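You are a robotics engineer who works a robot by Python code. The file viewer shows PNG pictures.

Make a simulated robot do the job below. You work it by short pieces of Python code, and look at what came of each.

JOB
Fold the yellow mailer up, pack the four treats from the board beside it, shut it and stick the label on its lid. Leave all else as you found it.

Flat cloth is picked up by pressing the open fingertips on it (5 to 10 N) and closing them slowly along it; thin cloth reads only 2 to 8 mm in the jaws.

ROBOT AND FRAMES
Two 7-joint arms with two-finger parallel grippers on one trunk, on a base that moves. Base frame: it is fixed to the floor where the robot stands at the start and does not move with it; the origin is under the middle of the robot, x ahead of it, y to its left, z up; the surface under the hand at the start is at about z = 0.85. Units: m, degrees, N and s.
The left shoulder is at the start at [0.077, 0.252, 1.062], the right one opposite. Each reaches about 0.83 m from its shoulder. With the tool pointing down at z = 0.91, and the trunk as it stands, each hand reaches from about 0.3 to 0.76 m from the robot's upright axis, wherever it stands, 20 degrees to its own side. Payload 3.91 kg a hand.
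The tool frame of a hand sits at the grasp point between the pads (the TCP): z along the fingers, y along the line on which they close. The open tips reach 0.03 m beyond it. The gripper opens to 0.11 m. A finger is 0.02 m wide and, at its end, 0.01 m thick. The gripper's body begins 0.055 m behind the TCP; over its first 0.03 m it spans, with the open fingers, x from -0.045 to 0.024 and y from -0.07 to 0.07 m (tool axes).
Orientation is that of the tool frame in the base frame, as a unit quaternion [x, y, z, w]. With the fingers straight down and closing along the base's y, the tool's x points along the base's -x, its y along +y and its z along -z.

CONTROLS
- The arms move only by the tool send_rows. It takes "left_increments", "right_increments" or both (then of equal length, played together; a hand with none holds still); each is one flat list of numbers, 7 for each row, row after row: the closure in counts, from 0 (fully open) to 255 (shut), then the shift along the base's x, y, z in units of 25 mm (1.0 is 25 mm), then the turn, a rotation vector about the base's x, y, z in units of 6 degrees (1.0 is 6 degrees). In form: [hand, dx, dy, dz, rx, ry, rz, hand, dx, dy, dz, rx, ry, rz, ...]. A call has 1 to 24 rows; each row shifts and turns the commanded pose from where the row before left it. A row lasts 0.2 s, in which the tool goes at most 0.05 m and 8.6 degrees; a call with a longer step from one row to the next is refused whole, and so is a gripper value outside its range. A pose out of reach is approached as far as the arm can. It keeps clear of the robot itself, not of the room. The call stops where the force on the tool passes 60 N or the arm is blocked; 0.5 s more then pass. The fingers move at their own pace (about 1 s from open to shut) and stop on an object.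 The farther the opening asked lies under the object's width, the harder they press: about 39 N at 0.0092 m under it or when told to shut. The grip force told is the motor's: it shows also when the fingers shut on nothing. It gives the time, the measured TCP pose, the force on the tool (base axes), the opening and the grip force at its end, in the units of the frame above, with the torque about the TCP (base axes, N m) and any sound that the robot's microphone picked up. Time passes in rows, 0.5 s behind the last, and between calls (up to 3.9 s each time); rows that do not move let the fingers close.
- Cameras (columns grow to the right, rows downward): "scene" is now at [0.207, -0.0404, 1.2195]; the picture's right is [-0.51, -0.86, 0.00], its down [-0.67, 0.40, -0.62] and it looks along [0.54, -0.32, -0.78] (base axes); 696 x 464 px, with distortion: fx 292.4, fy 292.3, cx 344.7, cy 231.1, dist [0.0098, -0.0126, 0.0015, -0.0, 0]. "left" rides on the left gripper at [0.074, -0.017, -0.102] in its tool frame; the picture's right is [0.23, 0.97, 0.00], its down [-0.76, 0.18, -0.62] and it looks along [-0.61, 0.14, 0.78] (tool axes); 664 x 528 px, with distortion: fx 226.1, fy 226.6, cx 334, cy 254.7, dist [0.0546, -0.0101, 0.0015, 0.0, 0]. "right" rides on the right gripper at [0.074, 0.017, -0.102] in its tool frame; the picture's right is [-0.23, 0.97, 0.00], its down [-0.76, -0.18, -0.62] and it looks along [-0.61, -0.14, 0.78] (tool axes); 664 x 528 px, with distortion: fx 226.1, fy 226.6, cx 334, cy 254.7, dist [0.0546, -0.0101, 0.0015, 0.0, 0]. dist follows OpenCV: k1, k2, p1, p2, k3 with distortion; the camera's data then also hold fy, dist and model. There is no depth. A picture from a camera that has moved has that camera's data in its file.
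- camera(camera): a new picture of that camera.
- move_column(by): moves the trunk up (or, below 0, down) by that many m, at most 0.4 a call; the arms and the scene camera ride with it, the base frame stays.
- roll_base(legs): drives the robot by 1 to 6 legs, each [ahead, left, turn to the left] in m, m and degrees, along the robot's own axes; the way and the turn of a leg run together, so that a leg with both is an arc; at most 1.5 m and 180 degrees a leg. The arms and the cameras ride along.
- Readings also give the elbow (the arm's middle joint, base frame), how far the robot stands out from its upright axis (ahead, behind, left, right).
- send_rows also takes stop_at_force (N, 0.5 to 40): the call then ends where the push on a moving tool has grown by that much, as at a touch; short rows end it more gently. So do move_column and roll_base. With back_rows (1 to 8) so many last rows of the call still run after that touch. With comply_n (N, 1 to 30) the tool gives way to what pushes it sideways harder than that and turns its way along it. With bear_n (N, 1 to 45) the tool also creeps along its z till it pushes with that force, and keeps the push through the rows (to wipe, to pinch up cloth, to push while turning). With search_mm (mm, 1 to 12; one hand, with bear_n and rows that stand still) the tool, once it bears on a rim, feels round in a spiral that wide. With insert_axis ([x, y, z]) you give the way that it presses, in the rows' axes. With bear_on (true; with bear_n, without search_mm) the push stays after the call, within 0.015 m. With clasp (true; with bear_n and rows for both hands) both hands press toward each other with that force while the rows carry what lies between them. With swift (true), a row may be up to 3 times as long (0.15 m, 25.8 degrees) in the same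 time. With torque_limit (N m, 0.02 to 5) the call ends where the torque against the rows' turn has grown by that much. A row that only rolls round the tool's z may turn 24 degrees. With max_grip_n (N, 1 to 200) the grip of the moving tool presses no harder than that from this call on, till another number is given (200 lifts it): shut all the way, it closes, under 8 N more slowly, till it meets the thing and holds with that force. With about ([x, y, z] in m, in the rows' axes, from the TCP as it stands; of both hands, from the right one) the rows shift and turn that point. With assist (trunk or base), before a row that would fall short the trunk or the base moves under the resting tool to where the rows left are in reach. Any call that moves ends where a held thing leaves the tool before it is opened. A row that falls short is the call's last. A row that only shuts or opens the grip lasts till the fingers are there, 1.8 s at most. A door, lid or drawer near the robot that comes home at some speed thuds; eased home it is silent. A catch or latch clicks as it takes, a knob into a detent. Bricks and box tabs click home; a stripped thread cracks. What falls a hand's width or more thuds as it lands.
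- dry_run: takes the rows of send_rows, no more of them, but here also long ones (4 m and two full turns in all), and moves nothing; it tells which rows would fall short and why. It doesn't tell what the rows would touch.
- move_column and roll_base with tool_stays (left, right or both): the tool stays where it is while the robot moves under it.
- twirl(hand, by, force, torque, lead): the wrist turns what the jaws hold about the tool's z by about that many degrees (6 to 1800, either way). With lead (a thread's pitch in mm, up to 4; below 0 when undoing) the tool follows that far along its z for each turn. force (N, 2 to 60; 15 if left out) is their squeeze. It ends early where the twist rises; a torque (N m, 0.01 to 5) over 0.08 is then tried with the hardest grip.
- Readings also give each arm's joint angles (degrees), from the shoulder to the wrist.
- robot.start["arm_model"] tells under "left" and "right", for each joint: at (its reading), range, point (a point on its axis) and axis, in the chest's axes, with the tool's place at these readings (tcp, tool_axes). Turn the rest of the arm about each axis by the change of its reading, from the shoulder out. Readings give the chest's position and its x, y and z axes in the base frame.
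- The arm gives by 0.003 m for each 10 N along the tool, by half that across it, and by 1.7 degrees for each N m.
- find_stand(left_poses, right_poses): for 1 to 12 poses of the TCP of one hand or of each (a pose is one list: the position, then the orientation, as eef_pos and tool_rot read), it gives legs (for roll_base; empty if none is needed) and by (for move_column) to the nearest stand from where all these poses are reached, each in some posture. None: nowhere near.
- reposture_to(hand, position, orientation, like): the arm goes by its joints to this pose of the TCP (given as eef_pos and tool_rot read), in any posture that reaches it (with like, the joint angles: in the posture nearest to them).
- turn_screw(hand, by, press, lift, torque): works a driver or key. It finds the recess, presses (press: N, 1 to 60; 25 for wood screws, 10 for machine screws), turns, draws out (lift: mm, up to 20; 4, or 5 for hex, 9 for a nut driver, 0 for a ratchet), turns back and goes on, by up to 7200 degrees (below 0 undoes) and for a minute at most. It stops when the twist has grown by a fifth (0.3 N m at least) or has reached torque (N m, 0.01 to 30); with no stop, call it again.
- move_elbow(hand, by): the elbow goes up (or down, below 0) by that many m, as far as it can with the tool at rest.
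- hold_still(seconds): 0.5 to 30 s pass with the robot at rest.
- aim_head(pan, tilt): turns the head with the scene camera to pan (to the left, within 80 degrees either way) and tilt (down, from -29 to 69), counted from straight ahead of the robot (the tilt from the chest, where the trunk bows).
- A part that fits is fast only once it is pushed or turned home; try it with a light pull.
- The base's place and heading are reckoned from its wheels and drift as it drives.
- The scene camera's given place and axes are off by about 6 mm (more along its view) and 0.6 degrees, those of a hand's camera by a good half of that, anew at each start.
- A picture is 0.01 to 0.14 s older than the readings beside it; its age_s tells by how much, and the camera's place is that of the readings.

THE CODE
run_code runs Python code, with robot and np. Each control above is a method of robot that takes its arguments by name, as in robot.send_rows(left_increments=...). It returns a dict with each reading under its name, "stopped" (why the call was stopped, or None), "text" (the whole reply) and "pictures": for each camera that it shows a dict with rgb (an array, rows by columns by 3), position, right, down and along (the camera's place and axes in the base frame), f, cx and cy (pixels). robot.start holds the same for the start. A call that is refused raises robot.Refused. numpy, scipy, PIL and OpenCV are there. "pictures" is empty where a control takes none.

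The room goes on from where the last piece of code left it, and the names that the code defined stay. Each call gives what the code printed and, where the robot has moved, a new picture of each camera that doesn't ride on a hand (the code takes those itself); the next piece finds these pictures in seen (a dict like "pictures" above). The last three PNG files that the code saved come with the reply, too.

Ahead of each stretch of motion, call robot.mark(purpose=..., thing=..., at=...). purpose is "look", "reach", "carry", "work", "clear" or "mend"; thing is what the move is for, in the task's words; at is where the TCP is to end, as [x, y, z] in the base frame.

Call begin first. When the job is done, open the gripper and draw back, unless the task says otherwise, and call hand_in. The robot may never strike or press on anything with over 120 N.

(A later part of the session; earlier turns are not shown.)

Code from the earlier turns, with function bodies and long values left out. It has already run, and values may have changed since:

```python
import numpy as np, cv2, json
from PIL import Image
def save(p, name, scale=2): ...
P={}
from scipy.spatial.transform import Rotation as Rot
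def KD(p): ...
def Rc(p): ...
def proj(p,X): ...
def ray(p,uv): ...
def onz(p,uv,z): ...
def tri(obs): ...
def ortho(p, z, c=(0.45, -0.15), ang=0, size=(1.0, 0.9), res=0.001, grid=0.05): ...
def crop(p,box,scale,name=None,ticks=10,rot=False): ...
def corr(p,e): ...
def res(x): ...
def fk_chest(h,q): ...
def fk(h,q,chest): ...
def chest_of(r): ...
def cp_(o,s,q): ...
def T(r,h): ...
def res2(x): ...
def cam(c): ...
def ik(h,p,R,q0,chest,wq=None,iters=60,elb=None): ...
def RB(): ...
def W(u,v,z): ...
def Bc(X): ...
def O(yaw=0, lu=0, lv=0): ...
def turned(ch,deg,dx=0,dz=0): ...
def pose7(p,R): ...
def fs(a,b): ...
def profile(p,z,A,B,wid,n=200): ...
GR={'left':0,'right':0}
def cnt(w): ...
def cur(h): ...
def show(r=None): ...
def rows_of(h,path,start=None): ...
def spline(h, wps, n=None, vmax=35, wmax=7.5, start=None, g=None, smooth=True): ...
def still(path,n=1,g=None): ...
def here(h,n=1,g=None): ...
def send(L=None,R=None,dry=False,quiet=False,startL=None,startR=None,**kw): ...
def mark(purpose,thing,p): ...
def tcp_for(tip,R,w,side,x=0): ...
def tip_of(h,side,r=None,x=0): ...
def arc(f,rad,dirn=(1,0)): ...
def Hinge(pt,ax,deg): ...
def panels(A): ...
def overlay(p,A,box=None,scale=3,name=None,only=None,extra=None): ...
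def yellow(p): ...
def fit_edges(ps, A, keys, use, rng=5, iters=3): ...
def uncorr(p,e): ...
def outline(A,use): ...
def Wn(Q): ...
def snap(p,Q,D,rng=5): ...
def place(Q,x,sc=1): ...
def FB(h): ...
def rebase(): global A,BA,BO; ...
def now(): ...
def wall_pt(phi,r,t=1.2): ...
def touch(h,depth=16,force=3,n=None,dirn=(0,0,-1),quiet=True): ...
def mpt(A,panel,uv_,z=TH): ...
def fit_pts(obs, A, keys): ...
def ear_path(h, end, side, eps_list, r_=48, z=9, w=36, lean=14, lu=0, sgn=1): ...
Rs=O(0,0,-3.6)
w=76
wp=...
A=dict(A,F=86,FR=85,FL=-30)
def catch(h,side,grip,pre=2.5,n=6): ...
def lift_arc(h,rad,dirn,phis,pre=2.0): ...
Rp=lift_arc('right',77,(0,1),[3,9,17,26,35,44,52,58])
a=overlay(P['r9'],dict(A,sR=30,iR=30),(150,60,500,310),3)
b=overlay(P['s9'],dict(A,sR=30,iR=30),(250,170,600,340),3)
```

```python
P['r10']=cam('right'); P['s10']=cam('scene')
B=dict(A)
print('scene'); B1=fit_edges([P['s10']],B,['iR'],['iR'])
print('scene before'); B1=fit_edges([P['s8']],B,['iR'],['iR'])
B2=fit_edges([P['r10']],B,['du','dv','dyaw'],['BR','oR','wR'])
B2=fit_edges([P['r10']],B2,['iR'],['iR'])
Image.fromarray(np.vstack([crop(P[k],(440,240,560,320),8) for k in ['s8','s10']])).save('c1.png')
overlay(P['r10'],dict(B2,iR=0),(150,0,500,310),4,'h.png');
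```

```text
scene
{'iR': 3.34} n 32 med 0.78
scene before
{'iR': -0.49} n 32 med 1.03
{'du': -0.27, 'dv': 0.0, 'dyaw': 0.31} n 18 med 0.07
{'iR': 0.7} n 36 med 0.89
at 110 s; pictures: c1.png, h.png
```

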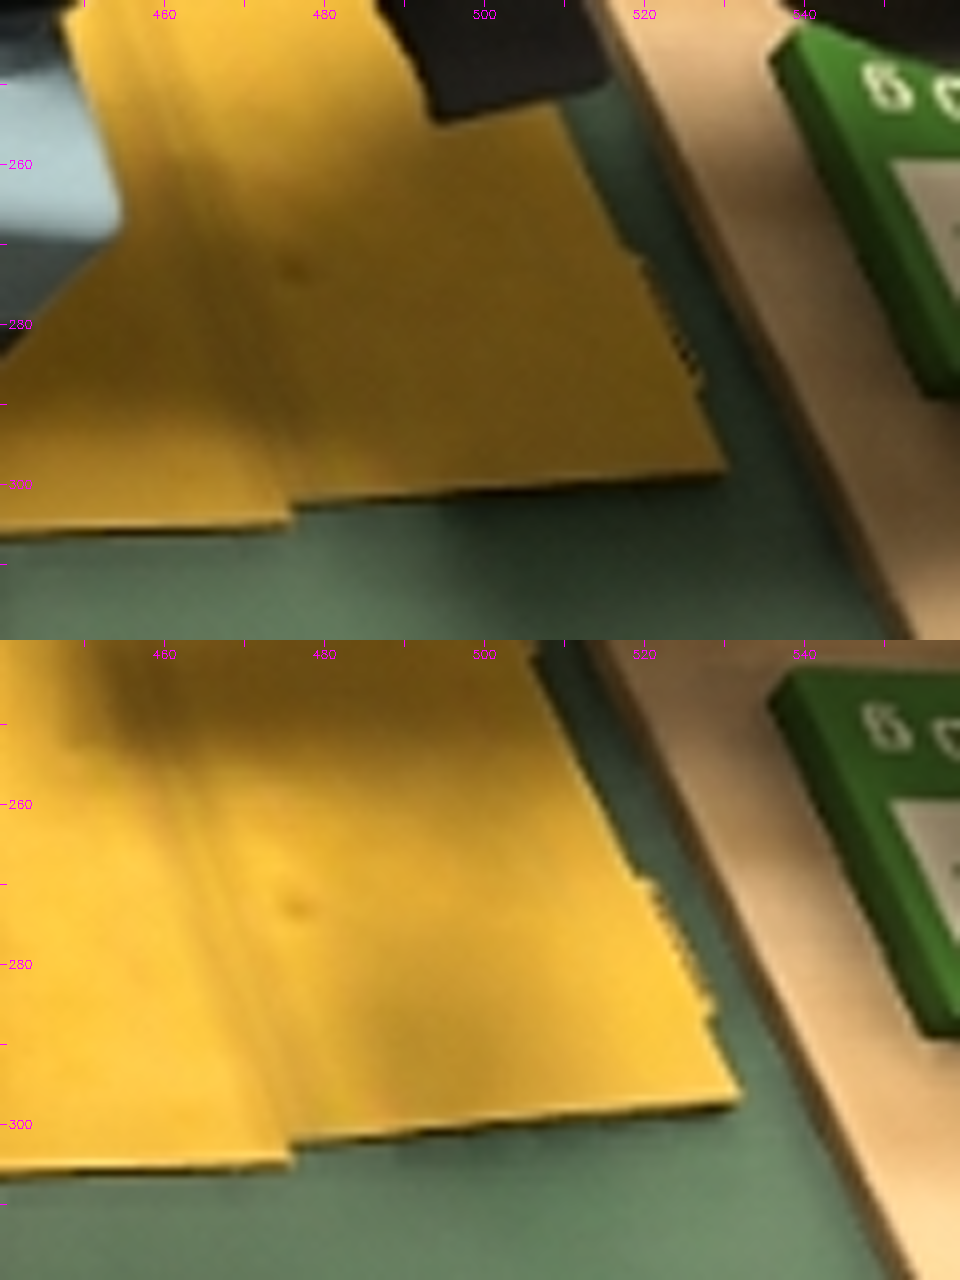

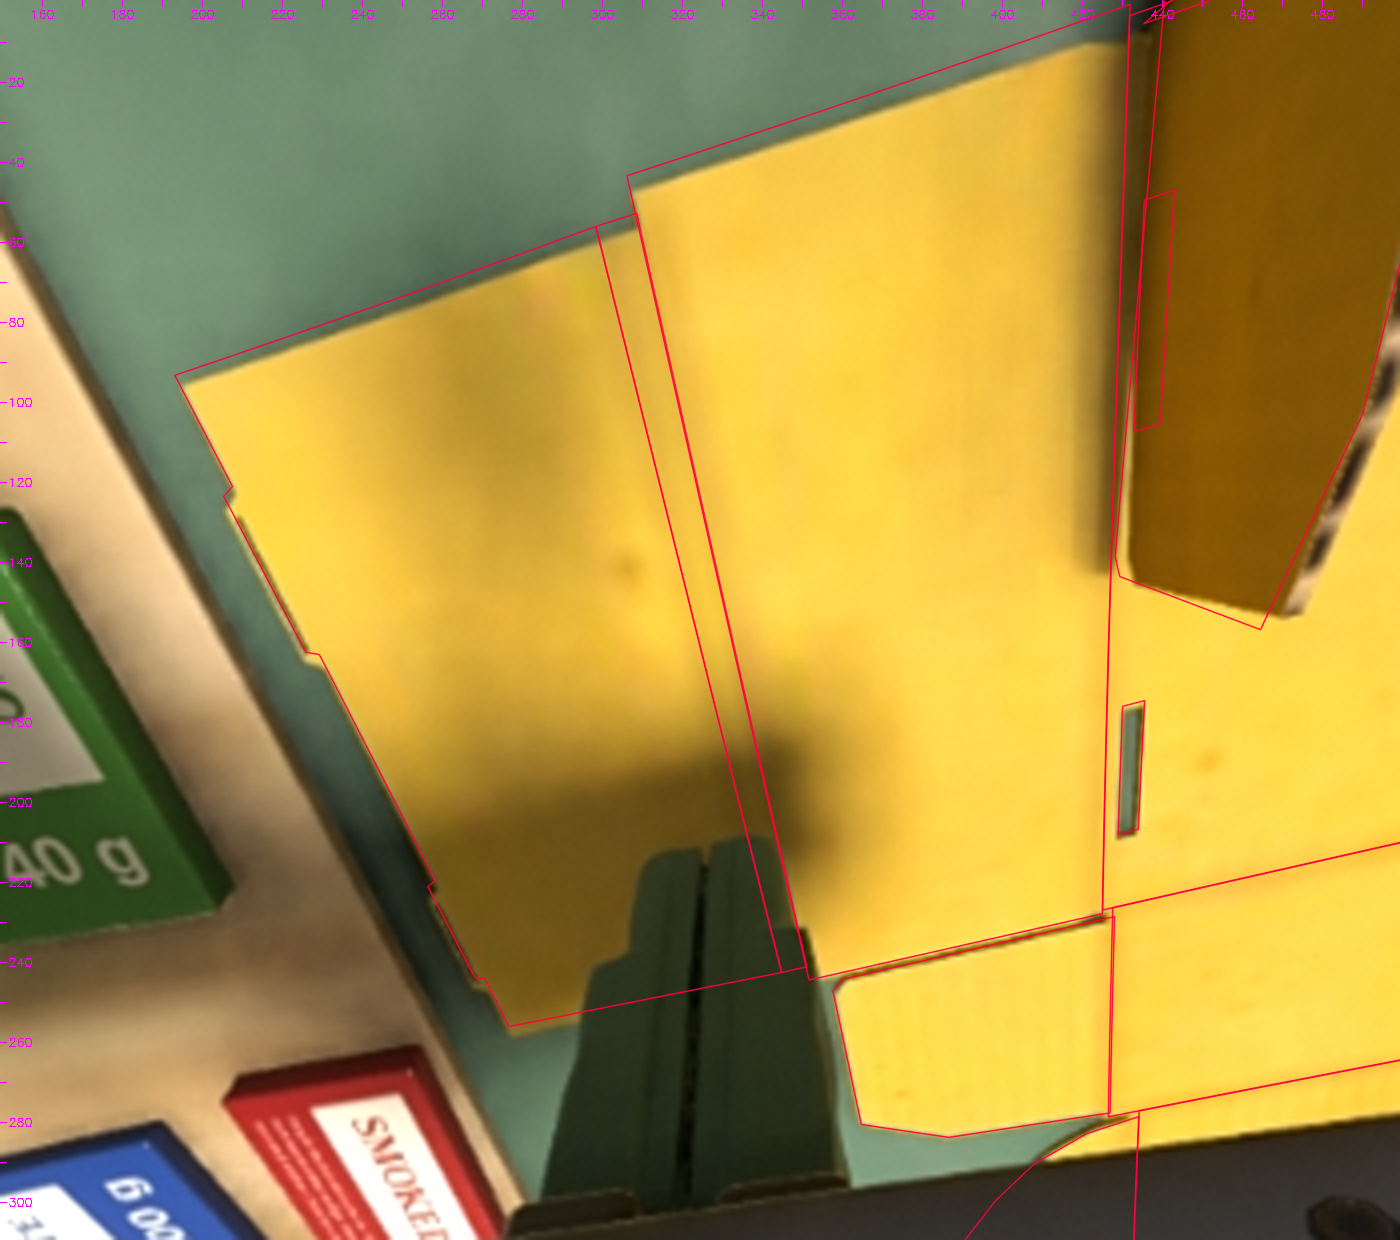

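```python
Rs=O(0,0,-6); w=70
wp=[(tcp_for((8,-262,50),Rs,w,-1),Rs,cnt(w)),(tcp_for((8,-277.5,22),Rs,w,-1),Rs),(tcp_for((8,-276.5,0.8),Rs,w,-1),Rs)]
Rp=spline('right',wp,n=8)
mark('mend','right side flap: catch its raised edge',Rp[-1][0])
send(R=Rp,max_grip_n=200); print(tip_of('right',-1))
send(R=here('right',2,255),max_grip_n=4.5); print(tip_of('right',-1))
crop(cam('right'),(200,150,420,320),5,'h.png');
```

```text
t 112.5 stopped: None
  left uvz [20.  42.  34.6] yaw -0.3 lu 0.1 lv -0.1 F [-0.5 -0.1 27.5] T [ 0.22 -0.01 -0.02] w 109.8 g 0.1 q [120, 22, -88, 101, -91, 92, -99]
  right uvz [   8.  -246.2   35.3] yaw 0.1 lu -0.2 lv -6.3 F [-0.5  0.2  0.4] T [-0.03  0.01 -0.02] w 70.0 g 0.0 q [119, 54, -85, 113, 92, -87, 57]
  > right joints allow a turn about the tool's z of: [110.0, -230.0]
[   8.21374091 -277.67130723    1.63279024]
t 117.8 stopped: None
  left uvz [20.  42.1 34.6] yaw -0.3 lu 0.1 lv -0.1 F [-0.6  0.4 27.7] T [ 0.15  0.01 -0.03] w 109.8 g 0.2 q [120, 22, -88, 101, -91, 92, -99]
  right uvz [   7.3 -248.1   34.4] yaw -0.2 lu -0.3 lv -5.7 F [-1.6 -6.9  0.2] T [-0.19 -0.   -0.04] w 52.4 g 3.4 q [119, 54, -86, 113, 92, -88, 57]
  > right joints allow a turn about the tool's z of: [110.0, -230.0]
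[   7.38707986 -271.18275469    1.92730083]
at 119 s; pictures: scene, h.png
```

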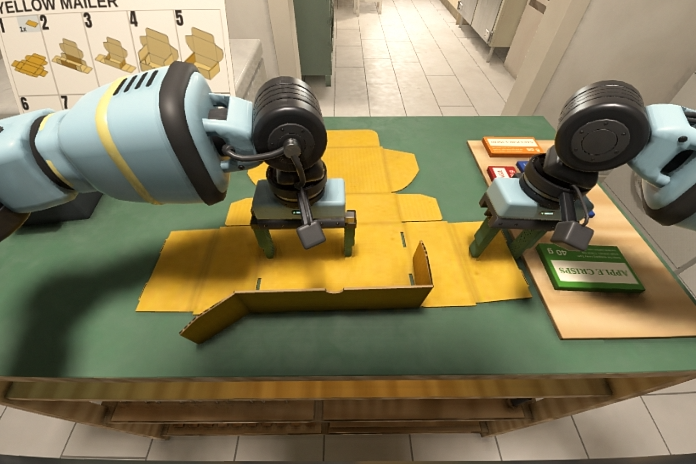

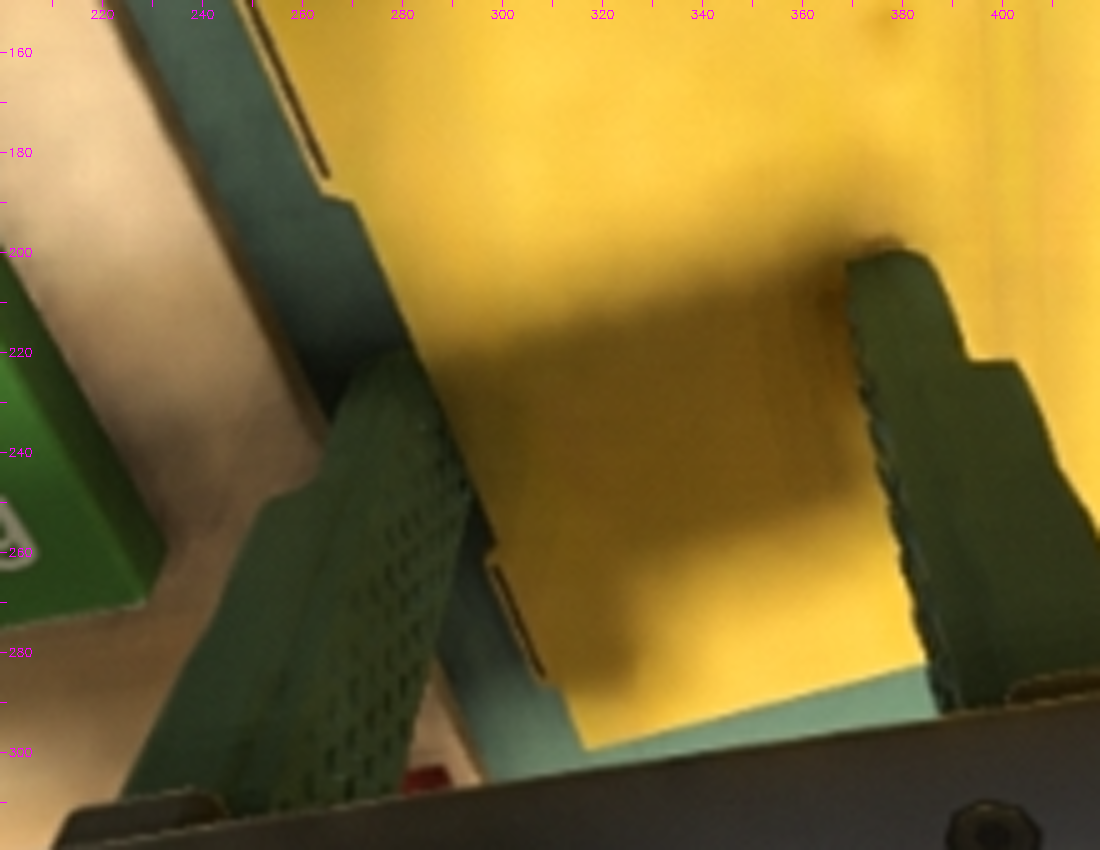

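```python
p0,Rq=cur('right')
Rp=[(p0+arc(f,77,(0,1))-arc(3,77,(0,1))+RB()@np.array([0,min(f,20)*0.00005,0]),Rq,255) for f in [6,11,17,24,31,38,44,50]]
mark('work','right side flap: crease it up',Rp[-1][0])
send(R=Rp); print(tip_of('right',-1))
P['r9']=cam('right'); P['s9']=cam('scene')
a=overlay(P['r9'],dict(A,sR=27,iR=27),(150,60,500,310),3); b=overlay(P['s9'],dict(A,sR=27,iR=27),(250,170,600,340),3)
Image.fromarray(np.vstack([a,b])).save('h.png')
```

```text
t 121.7 stopped: None
  left uvz [20.  42.1 34.6] yaw -0.3 lu 0.1 lv -0.1 F [-0.3  0.4 27. ] T [ 0.14 -0.01 -0.05] w 109.8 g 0.0 q [120, 22, -88, 101, -91, 92, -99]
  right uvz [   6.9 -217.8   89.5] yaw -0.1 lu -0.2 lv -6.1 F [ 1.1 -2.9  0.8] T [-0.08 -0.03 -0.01] w 40.7 g 0.9 q [124, 50, -83, 113, 98, -92, 62]
  > right joints allow a turn about the tool's z of: [110.0, -230.0]
[   6.909173   -234.89129228   57.5169347 ]
at 123 s; pictures: scene, h.png
```

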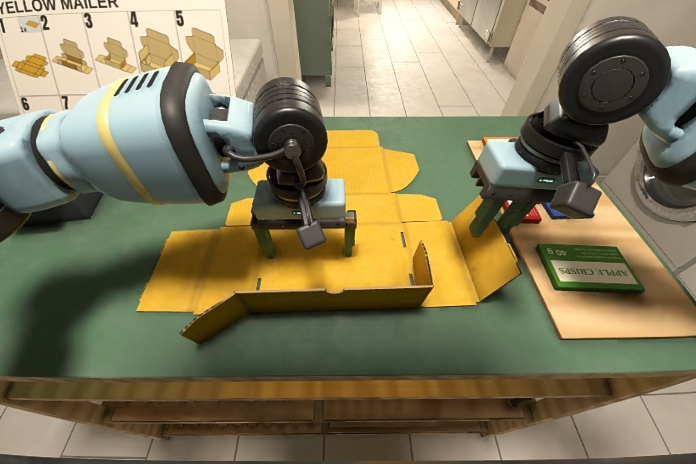

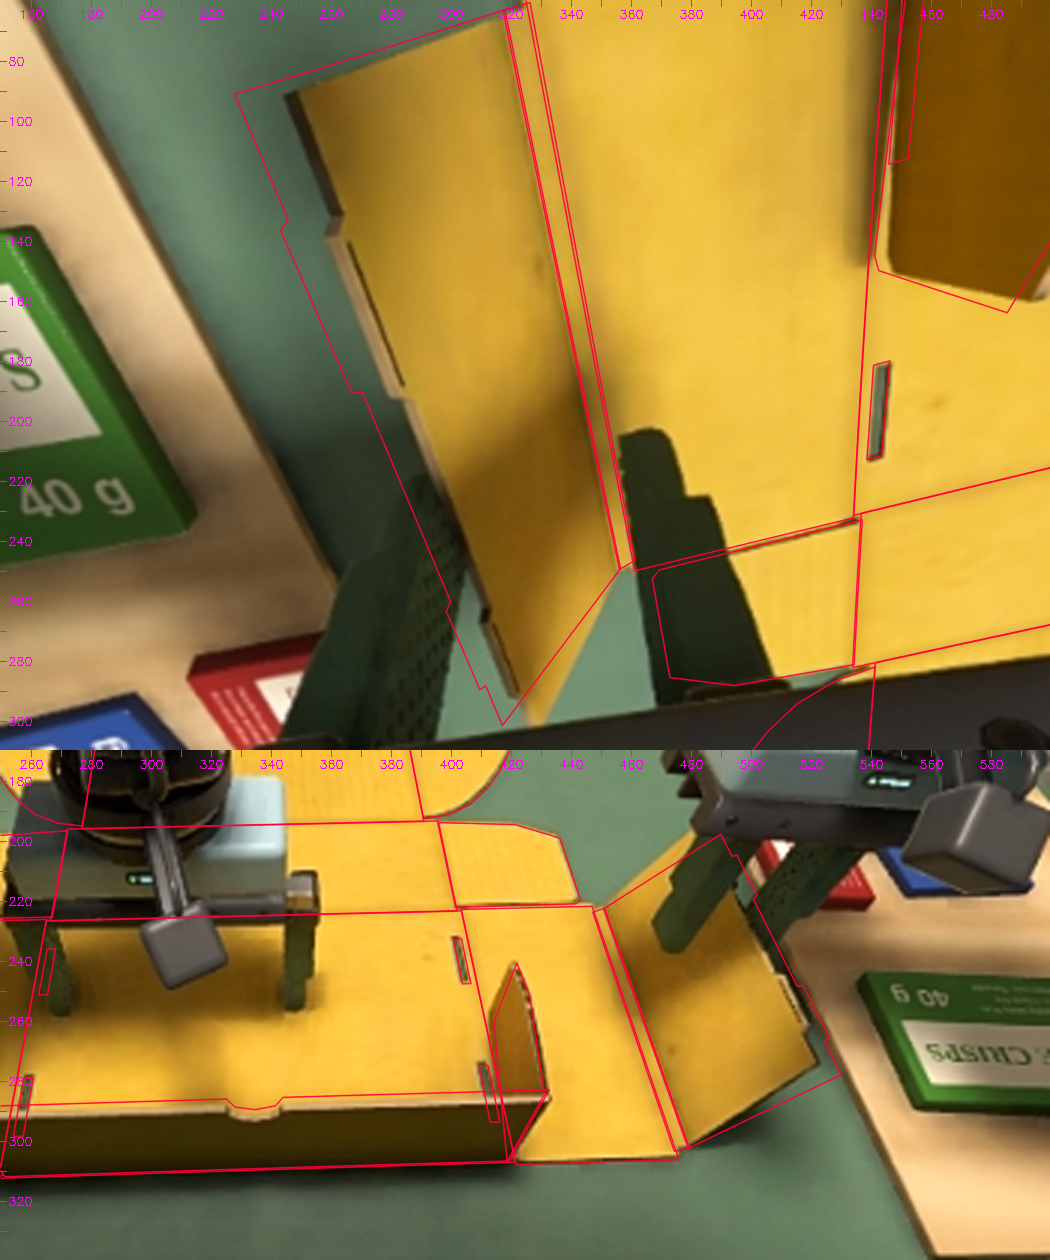

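```python
Rs=O(0,0,-3.6); w=76
wp=[(W(14,-220,100),O(0,0,-5),cnt(w)),(W(60,-195,112),Rs),(W(100,-162,85),Rs),(tcp_for((108,-191,30),Rs,w,-1),Rs),(tcp_for((108,-191,9),Rs,w,-1),Rs)]
Rp=spline('right',wp,vmax=30)
Rp=Rp[:1]+Rp
send(R=Rp,dry=True)
mark('reach','right back ear of the mailer',Rp[-1][0]-[0,0,0.009])
send(R=Rp,max_grip_n=200); print(tip_of('right',-1))
P['r9']=cam('right')
catch('right',-1,5)
P['r10']=cam('right'); P['s9']=cam('scene')
A=dict(A,sR=20,iR=20,F=85)
a=overlay(P['r10'],A,(150,60,500,310),3); b=overlay(P['s9'],A,(250,170,600,340),3)
Image.fromarray(np.vstack([a,b])).save('h.png')
```

```text
dry 9 rows: every row is in reach
t 126.6 stopped: None
  left uvz [20.3 41.9 34.6] yaw -0.3 lu 0.1 lv 0.1 F [-0.1  0.1 27. ] T [ 0.25 -0.01  0.08] w 109.7 g 0.2 q [120, 22, -88, 101, -91, 92, -99]
  right uvz [ 110.3 -154.7   42. ] yaw 0.0 lu -0.1 lv -3.8 F [ 0.8  0.3 -0.1] T [ 0.01 -0.03  0.01] w 76.0 g 0.0 q [122, 30, -88, 85, 92, -89, 54]
  > right joints allow a turn about the tool's z of: [120.0, -220.0]
[ 110.32832436 -190.59460062    9.52036608]
touch right [ 109.4 -153.3   33.7] [ 0.8 -0.1  0. ] stopped in row 7 (
tip [ 109.4 -189.3    1.3]
t 129.6 stopped: None
  left uvz [20.3 41.9 34.6] yaw -0.3 lu 0.1 lv 0.1 F [-0.8  2.6 28.4] T [0.18 0.01 0.07] w 109.7 g 0.0 q [120, 22, -88, 101, -91, 92, -99]
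  right uvz [ 109.8 -156.8   31.8] yaw -0.2 lu 0.1 lv -3.1 F [ 1.3 -7.3  5.2] T [-0.41 -0.07  0.04] w 60.7 g 3.3 q [121, 30, -88, 85, 91, -89, 54]
  > right joints allow a turn about the tool's z of: [110.0, -220.0]
tip [ 109.7 -185.4    0.2]
at 131 s; pictures: scene, h.png
```

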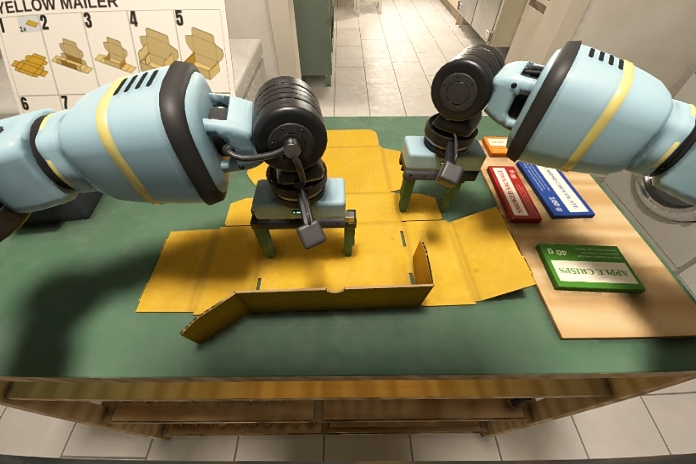

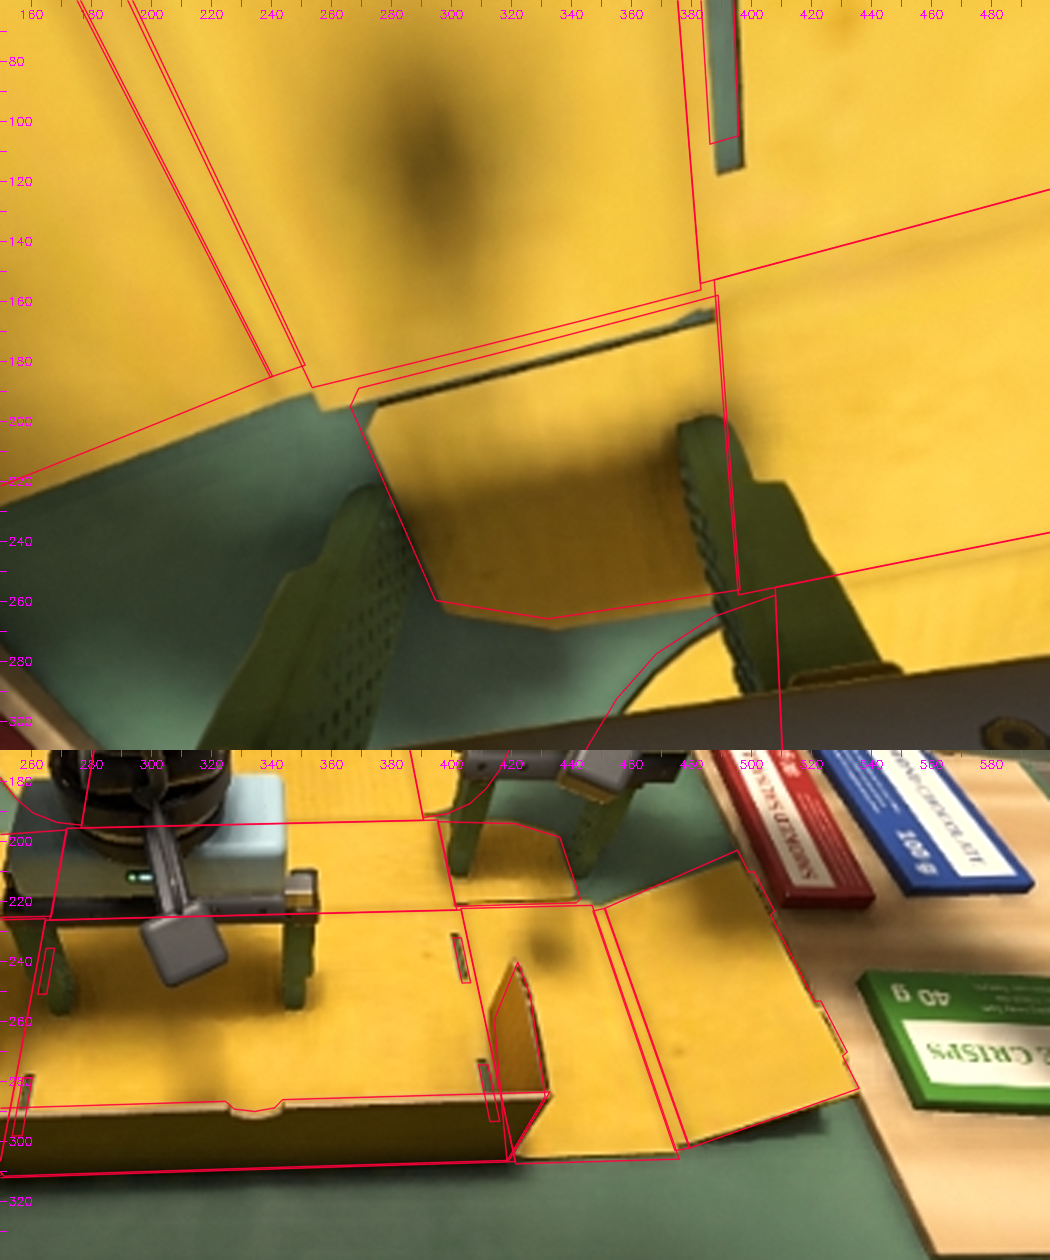

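```python
def rot_about(p,R,pt,ax,deg,frac=1.0,ref=None):
    # rotate pose about a line (box frame mm); with frac<1 the tool turns less while point ref follows the arc
    axw=RB()@np.array(ax,float); Rr_=Rot.from_rotvec(axw*np.radians(deg)).as_matrix(); Rt=Rot.from_rotvec(axw*np.radians(deg*frac)).as_matrix()
    c=W(*pt); x=p if ref is None else W(*ref)
    return c+Rr_@(x-c)+Rt@(p-x),Rt@R
p0,Rq=cur('right'); tp=tip_of('right',-1)
Rp=[]
for f in [2.5,7,13,19,25,32]:
    q,Q=rot_about(p0,Rq,(0,tp[1]+73,1.2),(-1,0,0),f); Rp.append((q+[0,0,0.0025],Q,255))
mark('work','right back ear: crease it up',Rp[-1][0])
send(R=Rp); print(tip_of('right',-1))
P['r10']=cam('right'); P['s9']=cam('scene')
a=overlay(P['r10'],dict(A,BR=32),(150,60,500,310),3); b=overlay(P['s9'],dict(A,BR=32),(250,130,600,300),3)
Image.fromarray(np.vstack([a,b])).save('h.png')
```

```text
t 133.1 stopped: None
  left uvz [20.4 42.  34.6] yaw -0.1 lu -0.0 lv -0.0 F [ 0.3  0.7 27.2] T [0.15 0.01 0.05] w 109.8 g 0.0 q [120, 22, -88, 101, -91, 92, -99]
  right uvz [ 108.9 -134.7   52.6] yaw -0.3 lu 0.2 lv 28.8 F [-0.3 -6.1  4. ] T [-0.2   0.04  0.04] w 56.6 g 3.5 q [130, 11, -104, 74, 87, -106, 60]
  > right joints allow a turn about the tool's z of: [110.0, -230.0]
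[ 108.68958426 -173.99557691   39.934426  ]
at 134 s; pictures: scene, h.png
```

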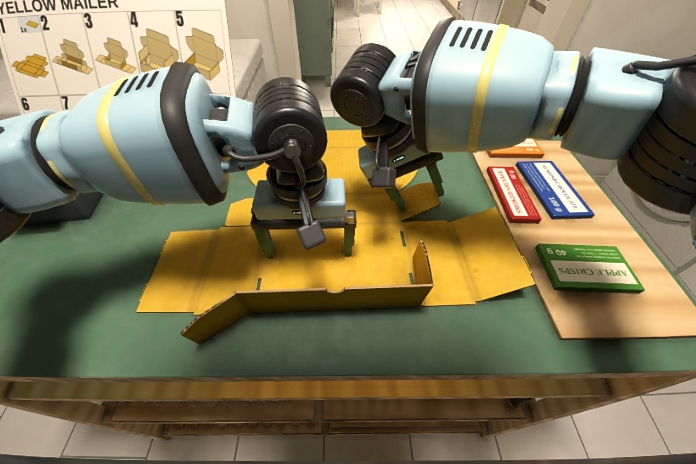

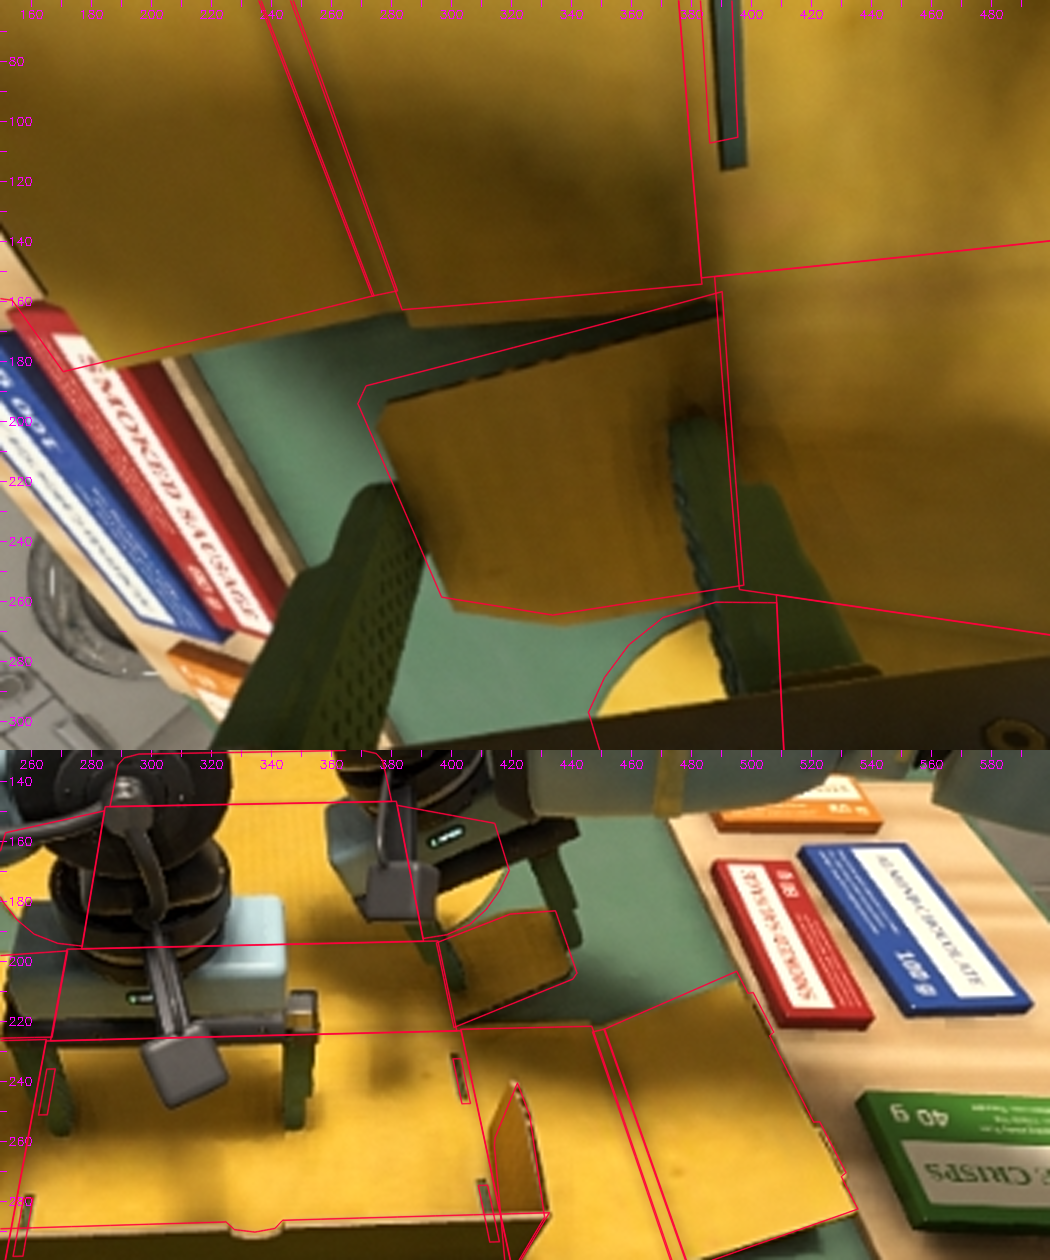

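```python
w=58
def tw(tip,lv,w=58,side=-1,lu=0,yaw=0): Q=O(yaw,lu,lv); return (tcp_for(tip,Q,w,side),Q,cnt(w))
wp=[tw((108,-186,38),20),tw((108,-194,26),0),tw((108,-192,7),-25)]
Rp=spline('right',wp,wmax=8.3)
mark('reach','right back ear of the mailer',Rp[-1][0])
send(R=Rp,max_grip_n=200); print(tip_of('right',-1))
P['r10']=cam('right'); P['s9']=cam('scene')
B=fit_edges([P['s9']],dict(A,BR=13),['BR'],['BR'])
a=overlay(P['r10'],B,(150,60,500,310),3); b=overlay(P['s9'],B,(250,130,600,300),3)
Image.fromarray(np.vstack([a,b])).save('h.png')
```

```text
t 137.6 stopped: None
  left uvz [20.4 42.  34.6] yaw -0.1 lu 0.1 lv 0.0 F [ 0.   0.9 27.8] T [ 0.17 -0.01  0.08] w 109.8 g 0.1 q [120, 22, -88, 101, -91, 92, -99]
  right uvz [ 106.1 -172.5   45.3] yaw 0.6 lu -0.2 lv -25.6 F [ 0.3 -0.1 -0.1] T [ 0.   -0.03  0.  ] w 57.5 g 0.0 q [115, 41, -81, 88, 103, -76, 43]
  > right joints allow a turn about the tool's z of: [130.0, -210.0]
[ 106.50249832 -185.47702641    5.82876842]
{'BR': 13.54} n 8 med 1.11
at 138 s; pictures: scene, h.png
```

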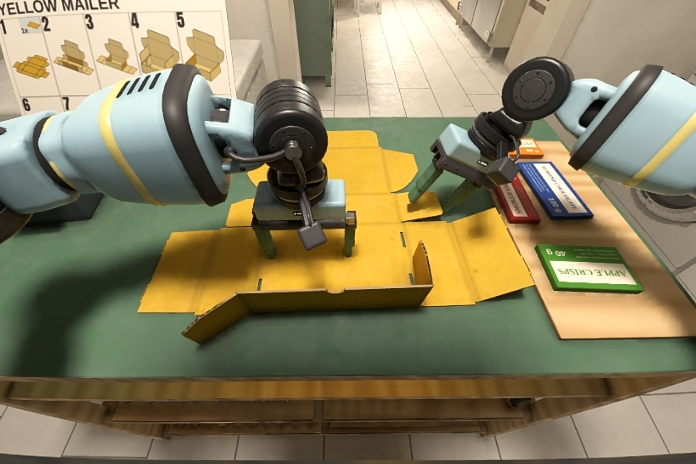

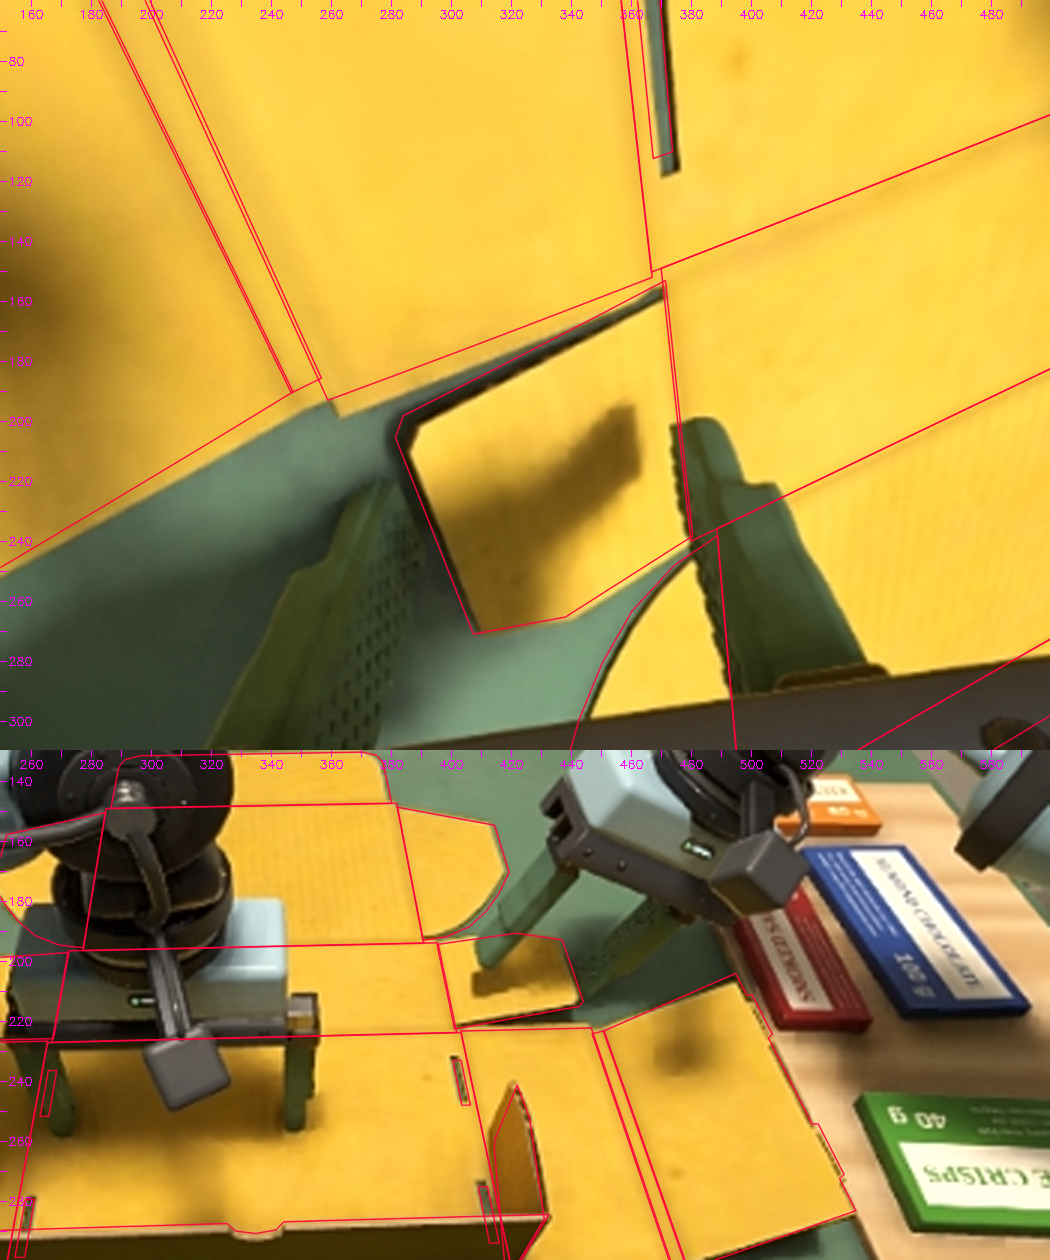

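```python
CMD={'left':None,'right':None}
_send0=send
def cmd(h): return CMD[h] if CMD[h] is not None else cur(h)
def send(L=None,R=None,dry=False,quiet=False,**kw):
    st={h:cmd(h) for h in('left','right')}
    r=_send0(L=L,R=R,dry=dry,quiet=quiet,startL=st['left'],startR=st['right'],**kw)
    if dry: return r
    for h,path in(('left',L),('right',R)):
        if not path: continue
        p,Q=cur(h); F=np.array(r[h+'_ft_force'])
        if 'bear_n' in kw:
            z=Q[:,2]; q=path[-1][0]; CMD[h]=(q+z*((p-q)@z-(F@z)*0.00042),path[-1][1])
        elif r['stopped']: CMD[h]=None
        elif path[-1][2]<255 and np.linalg.norm(F)<1.5 and np.linalg.norm(p-path[-1][0])>0.0008: CMD[h]=None
        else: CMD[h]=path[-1][:2]
    return r
p,Q=cur('left'); CMD['left']=(p-[0,0,27.8*0.00042],Q)
_sp=spline
def spline(h,wps,start=None,**kw): return _sp(h,wps,start=start or cmd(h),**kw)
def here(h,n=1,g=None): p,R=cmd(h); return [(p,R,GR[h] if g is None else g)]*n
w=52
ear_over=[(-175,14),(-153,26),(-134,42),(-115,52),(-97,49),(-81,41),(-70,30),(-64,21),(-62,14.5)]
Rp=spline('right',[tw((110,v,z),-25,w) for v,z in ear_over],n=11)
send(R=Rp,dry=True)
mark('work','right back ear: fold it in',Rp[-1][0])
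send(R=still(Rp,1)); print(tip_of('right',-1))
P['r10']=cam('right'); P['s9']=cam('scene')
a=overlay(P['r10'],dict(A,BR=168),(150,60,500,310),3); b=overlay(P['s9'],dict(A,BR=168),(250,130,600,300),3)
Image.fromarray(np.vstack([a,b])).save('h.png')
```

```text
dry 11 rows: every row is in reach
t 140.2 stopped: None
  left uvz [20.4 42.2 34.6] yaw 0.0 lu 0.0 lv -0.1 F [ 0.5  0.8 26.9] T [ 0.24 -0.03  0.13] w 109.8 g 0.1 q [120, 22, -88, 101, -91, 92, -99]
  right uvz [111.5 -52.2  52.3] yaw -0.1 lu 0.1 lv -25.0 F [ 0.4 -1.1  0.3] T [-0.04 -0.01  0.01] w 52.4 g 0.2 q [119, 25, -84, 83, 101, -73, 55]
  > right joints allow a turn about the tool's z of: [120.0, -220.0]
[111.43856877 -63.19377308  14.02986121]
at 140 s; pictures: scene, h.png
```

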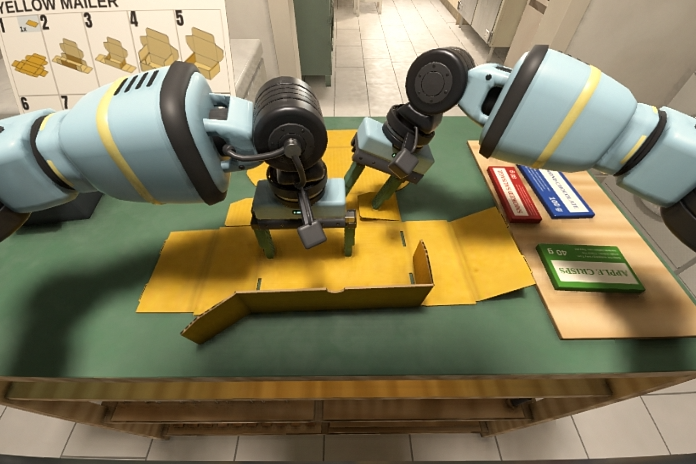

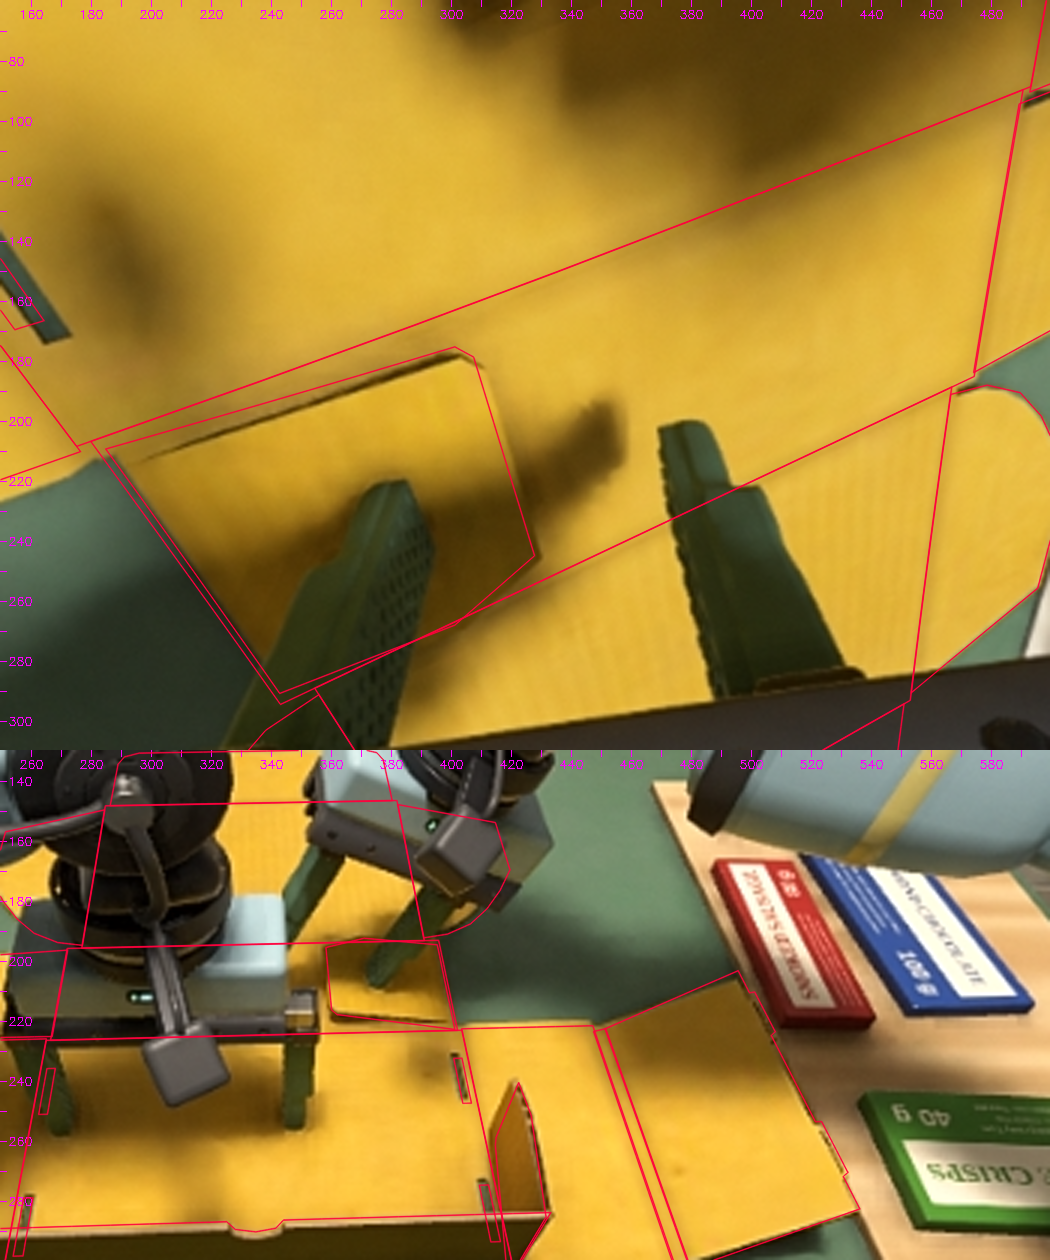

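```python
def bar(tip,Q,g=255): return (W(*tip)-Q@np.array([0,0,0.03]),Q,g)
def ear_bar(eps_list,r_=48,z=9,lean=14):
    out=[]; Q=O(0,0,lean)
    for e in eps_list:
        a=np.radians(e); d=np.array([np.sin(a),np.cos(a)]); n=np.array([np.cos(a),-np.sin(a)])
        c=np.array([-76.7,115])+r_*d-n*(10*abs(n[0])+10*abs(n[1])+1.2)
        out.append(bar((c[0],c[1],z),Q))
    return out
Rw_=[tw((110,-80,42),-23,52),tw((108,-112,58),-18,60),tw((85,-128,60),-14,70),(W(50,-95,88),O(0,0,-8),cnt(84)),(W(15,-50,66),O(0,0,-2)),(W(-3,-35,43),O(0))]
Rp=spline('right',Rw_,n=14)
pl,Ql=cur('left'); st=ear_bar([-52])[0]; sb=Bc(st[0])
Lw=[(pl+[0,0,0.02],Ql,0),(W(5,65,105),O(0,0,4),255),(W(-60,115,130),O(0,0,9)),(W(sb[0],sb[1]+14,112),st[1]),st]
Lp=spline('left',Lw,n=14)
send(L=Lp,R=Rp,dry=True)
for a,b in zip(Lp,Rp): print(np.round(Bc(a[0])),np.round(Bc(b[0])))
```

```text
dry 14 rows: every row is in reach
[20. 42. 37.] [111. -57.  60.]
[18. 45. 62.] [110. -65.  75.]
[11. 56. 84.] [109. -78.  86.]
[  4.  66. 106.] [108. -92.  95.]
[-16.  81. 113.] [ 93. -98.  97.]
[-35.  96. 121.] [  77. -100.   95.]
[-55. 111. 128.] [ 61. -97.  91.]
[-76. 124. 126.] [ 47. -91.  86.]
[-97. 137. 120.] [ 37. -78.  80.]
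[-118.  150.  114.] [ 27. -66.  74.]
[-124.  150.   94.] [ 18. -53.  68.]
[-124.  146.   68.] [  8. -44.  57.]
[-124.  142.   48.] [  1. -38.  48.]
[-124.  140.   38.] [ -3. -35.  43.]
at 140 s; pictures: scene
```

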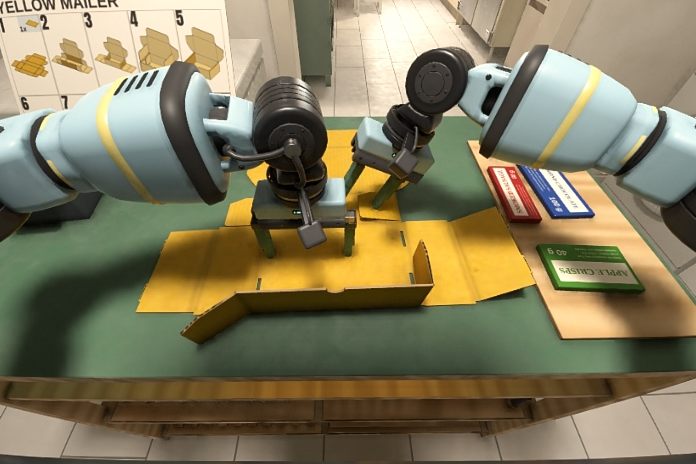

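```python
st=ear_bar([-58])[0]; sb=Bc(st[0])
Lw=[(pl+[0,0,0.02],Ql,0),(W(5,65,105),O(0,0,4),255),(W(-60,112,130),O(0,0,9)),(W(sb[0],sb[1]+12,112),st[1]),st]
Lp=spline('left',Lw,n=14)
mark('reach','left front ear (left hand); bottom of the mailer (right hand)',Lp[-1][0])
send(L=Lp,R=Rp)
mark('work','yellow mailer: hold its bottom down',cur('right')[0]-[0,0,0.01])
touch('right',depth=Bc(cur('right')[0])[2]-28,force=4,n=6)
send(R=here('right',3),bear_n=28,bear_on=True)
P['s9']=cam('scene'); P['l9']=cam('left')
A=dict(A,BR=85,FL=-32)
B=fit_edges([P['s9']],A,['du','dv','dyaw'],['BL','iL','oL','wL','wR','tuck'])
overlay(P['s9'],B,(100,110,580,400),3,'o1.png');
```

```text
t 144.2 stopped: None
  left uvz [-128.3  135.5   35.3] yaw -0.3 lu 0.5 lv 14.2 F [0.3 0.1 0.6] T [-0.02 -0.02  0.03] w 0.0 g 26.6 q [113, 51, -81, 143, -92, 82, -87]
  right uvz [ -2.2 -35.9  42.1] yaw -0.1 lu 0.3 lv -0.2 F [ 0.4 -0.7  0.3] T [-0.    0.03  0.04] w 84.4 g 0.0 q [127, 19, -94, 103, 95, -86, 83]
  > left joints allow a turn about the tool's z of: [80.0, -260.0]
  > right joints allow a turn about the tool's z of: [90.0, -250.0]
touch right [ -2.6 -36.1  33.3] [ 0.1 -0.9  0.8] stopped in row 6 (
t 147.0 stopped: None
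  left uvz [-128.5  135.6   36.9] yaw -0.2 lu 0.4 lv 14.0 F [-1.  -1.1 -0.6] T [ 0.03  0.01 -0.02] w 0.0 g 26.8 q [113, 51, -81, 143, -92, 82, -87]
  right uvz [ -2.7 -36.   33. ] yaw -0.1 lu -0.1 lv 0.1 F [-1.4 -3.9 27.3] T [-0.17  0.1   0.03] w 84.3 g 0.0 q [126, 18, -95, 103, 93, -86, 83]
  > right joints allow a turn about the tool's z of: [90.0, -250.0]
{'du': 2.44, 'dv': -0.04, 'dyaw': 0.66} n 108 med 0.24
at 147 s; pictures: scene, o1.png
```

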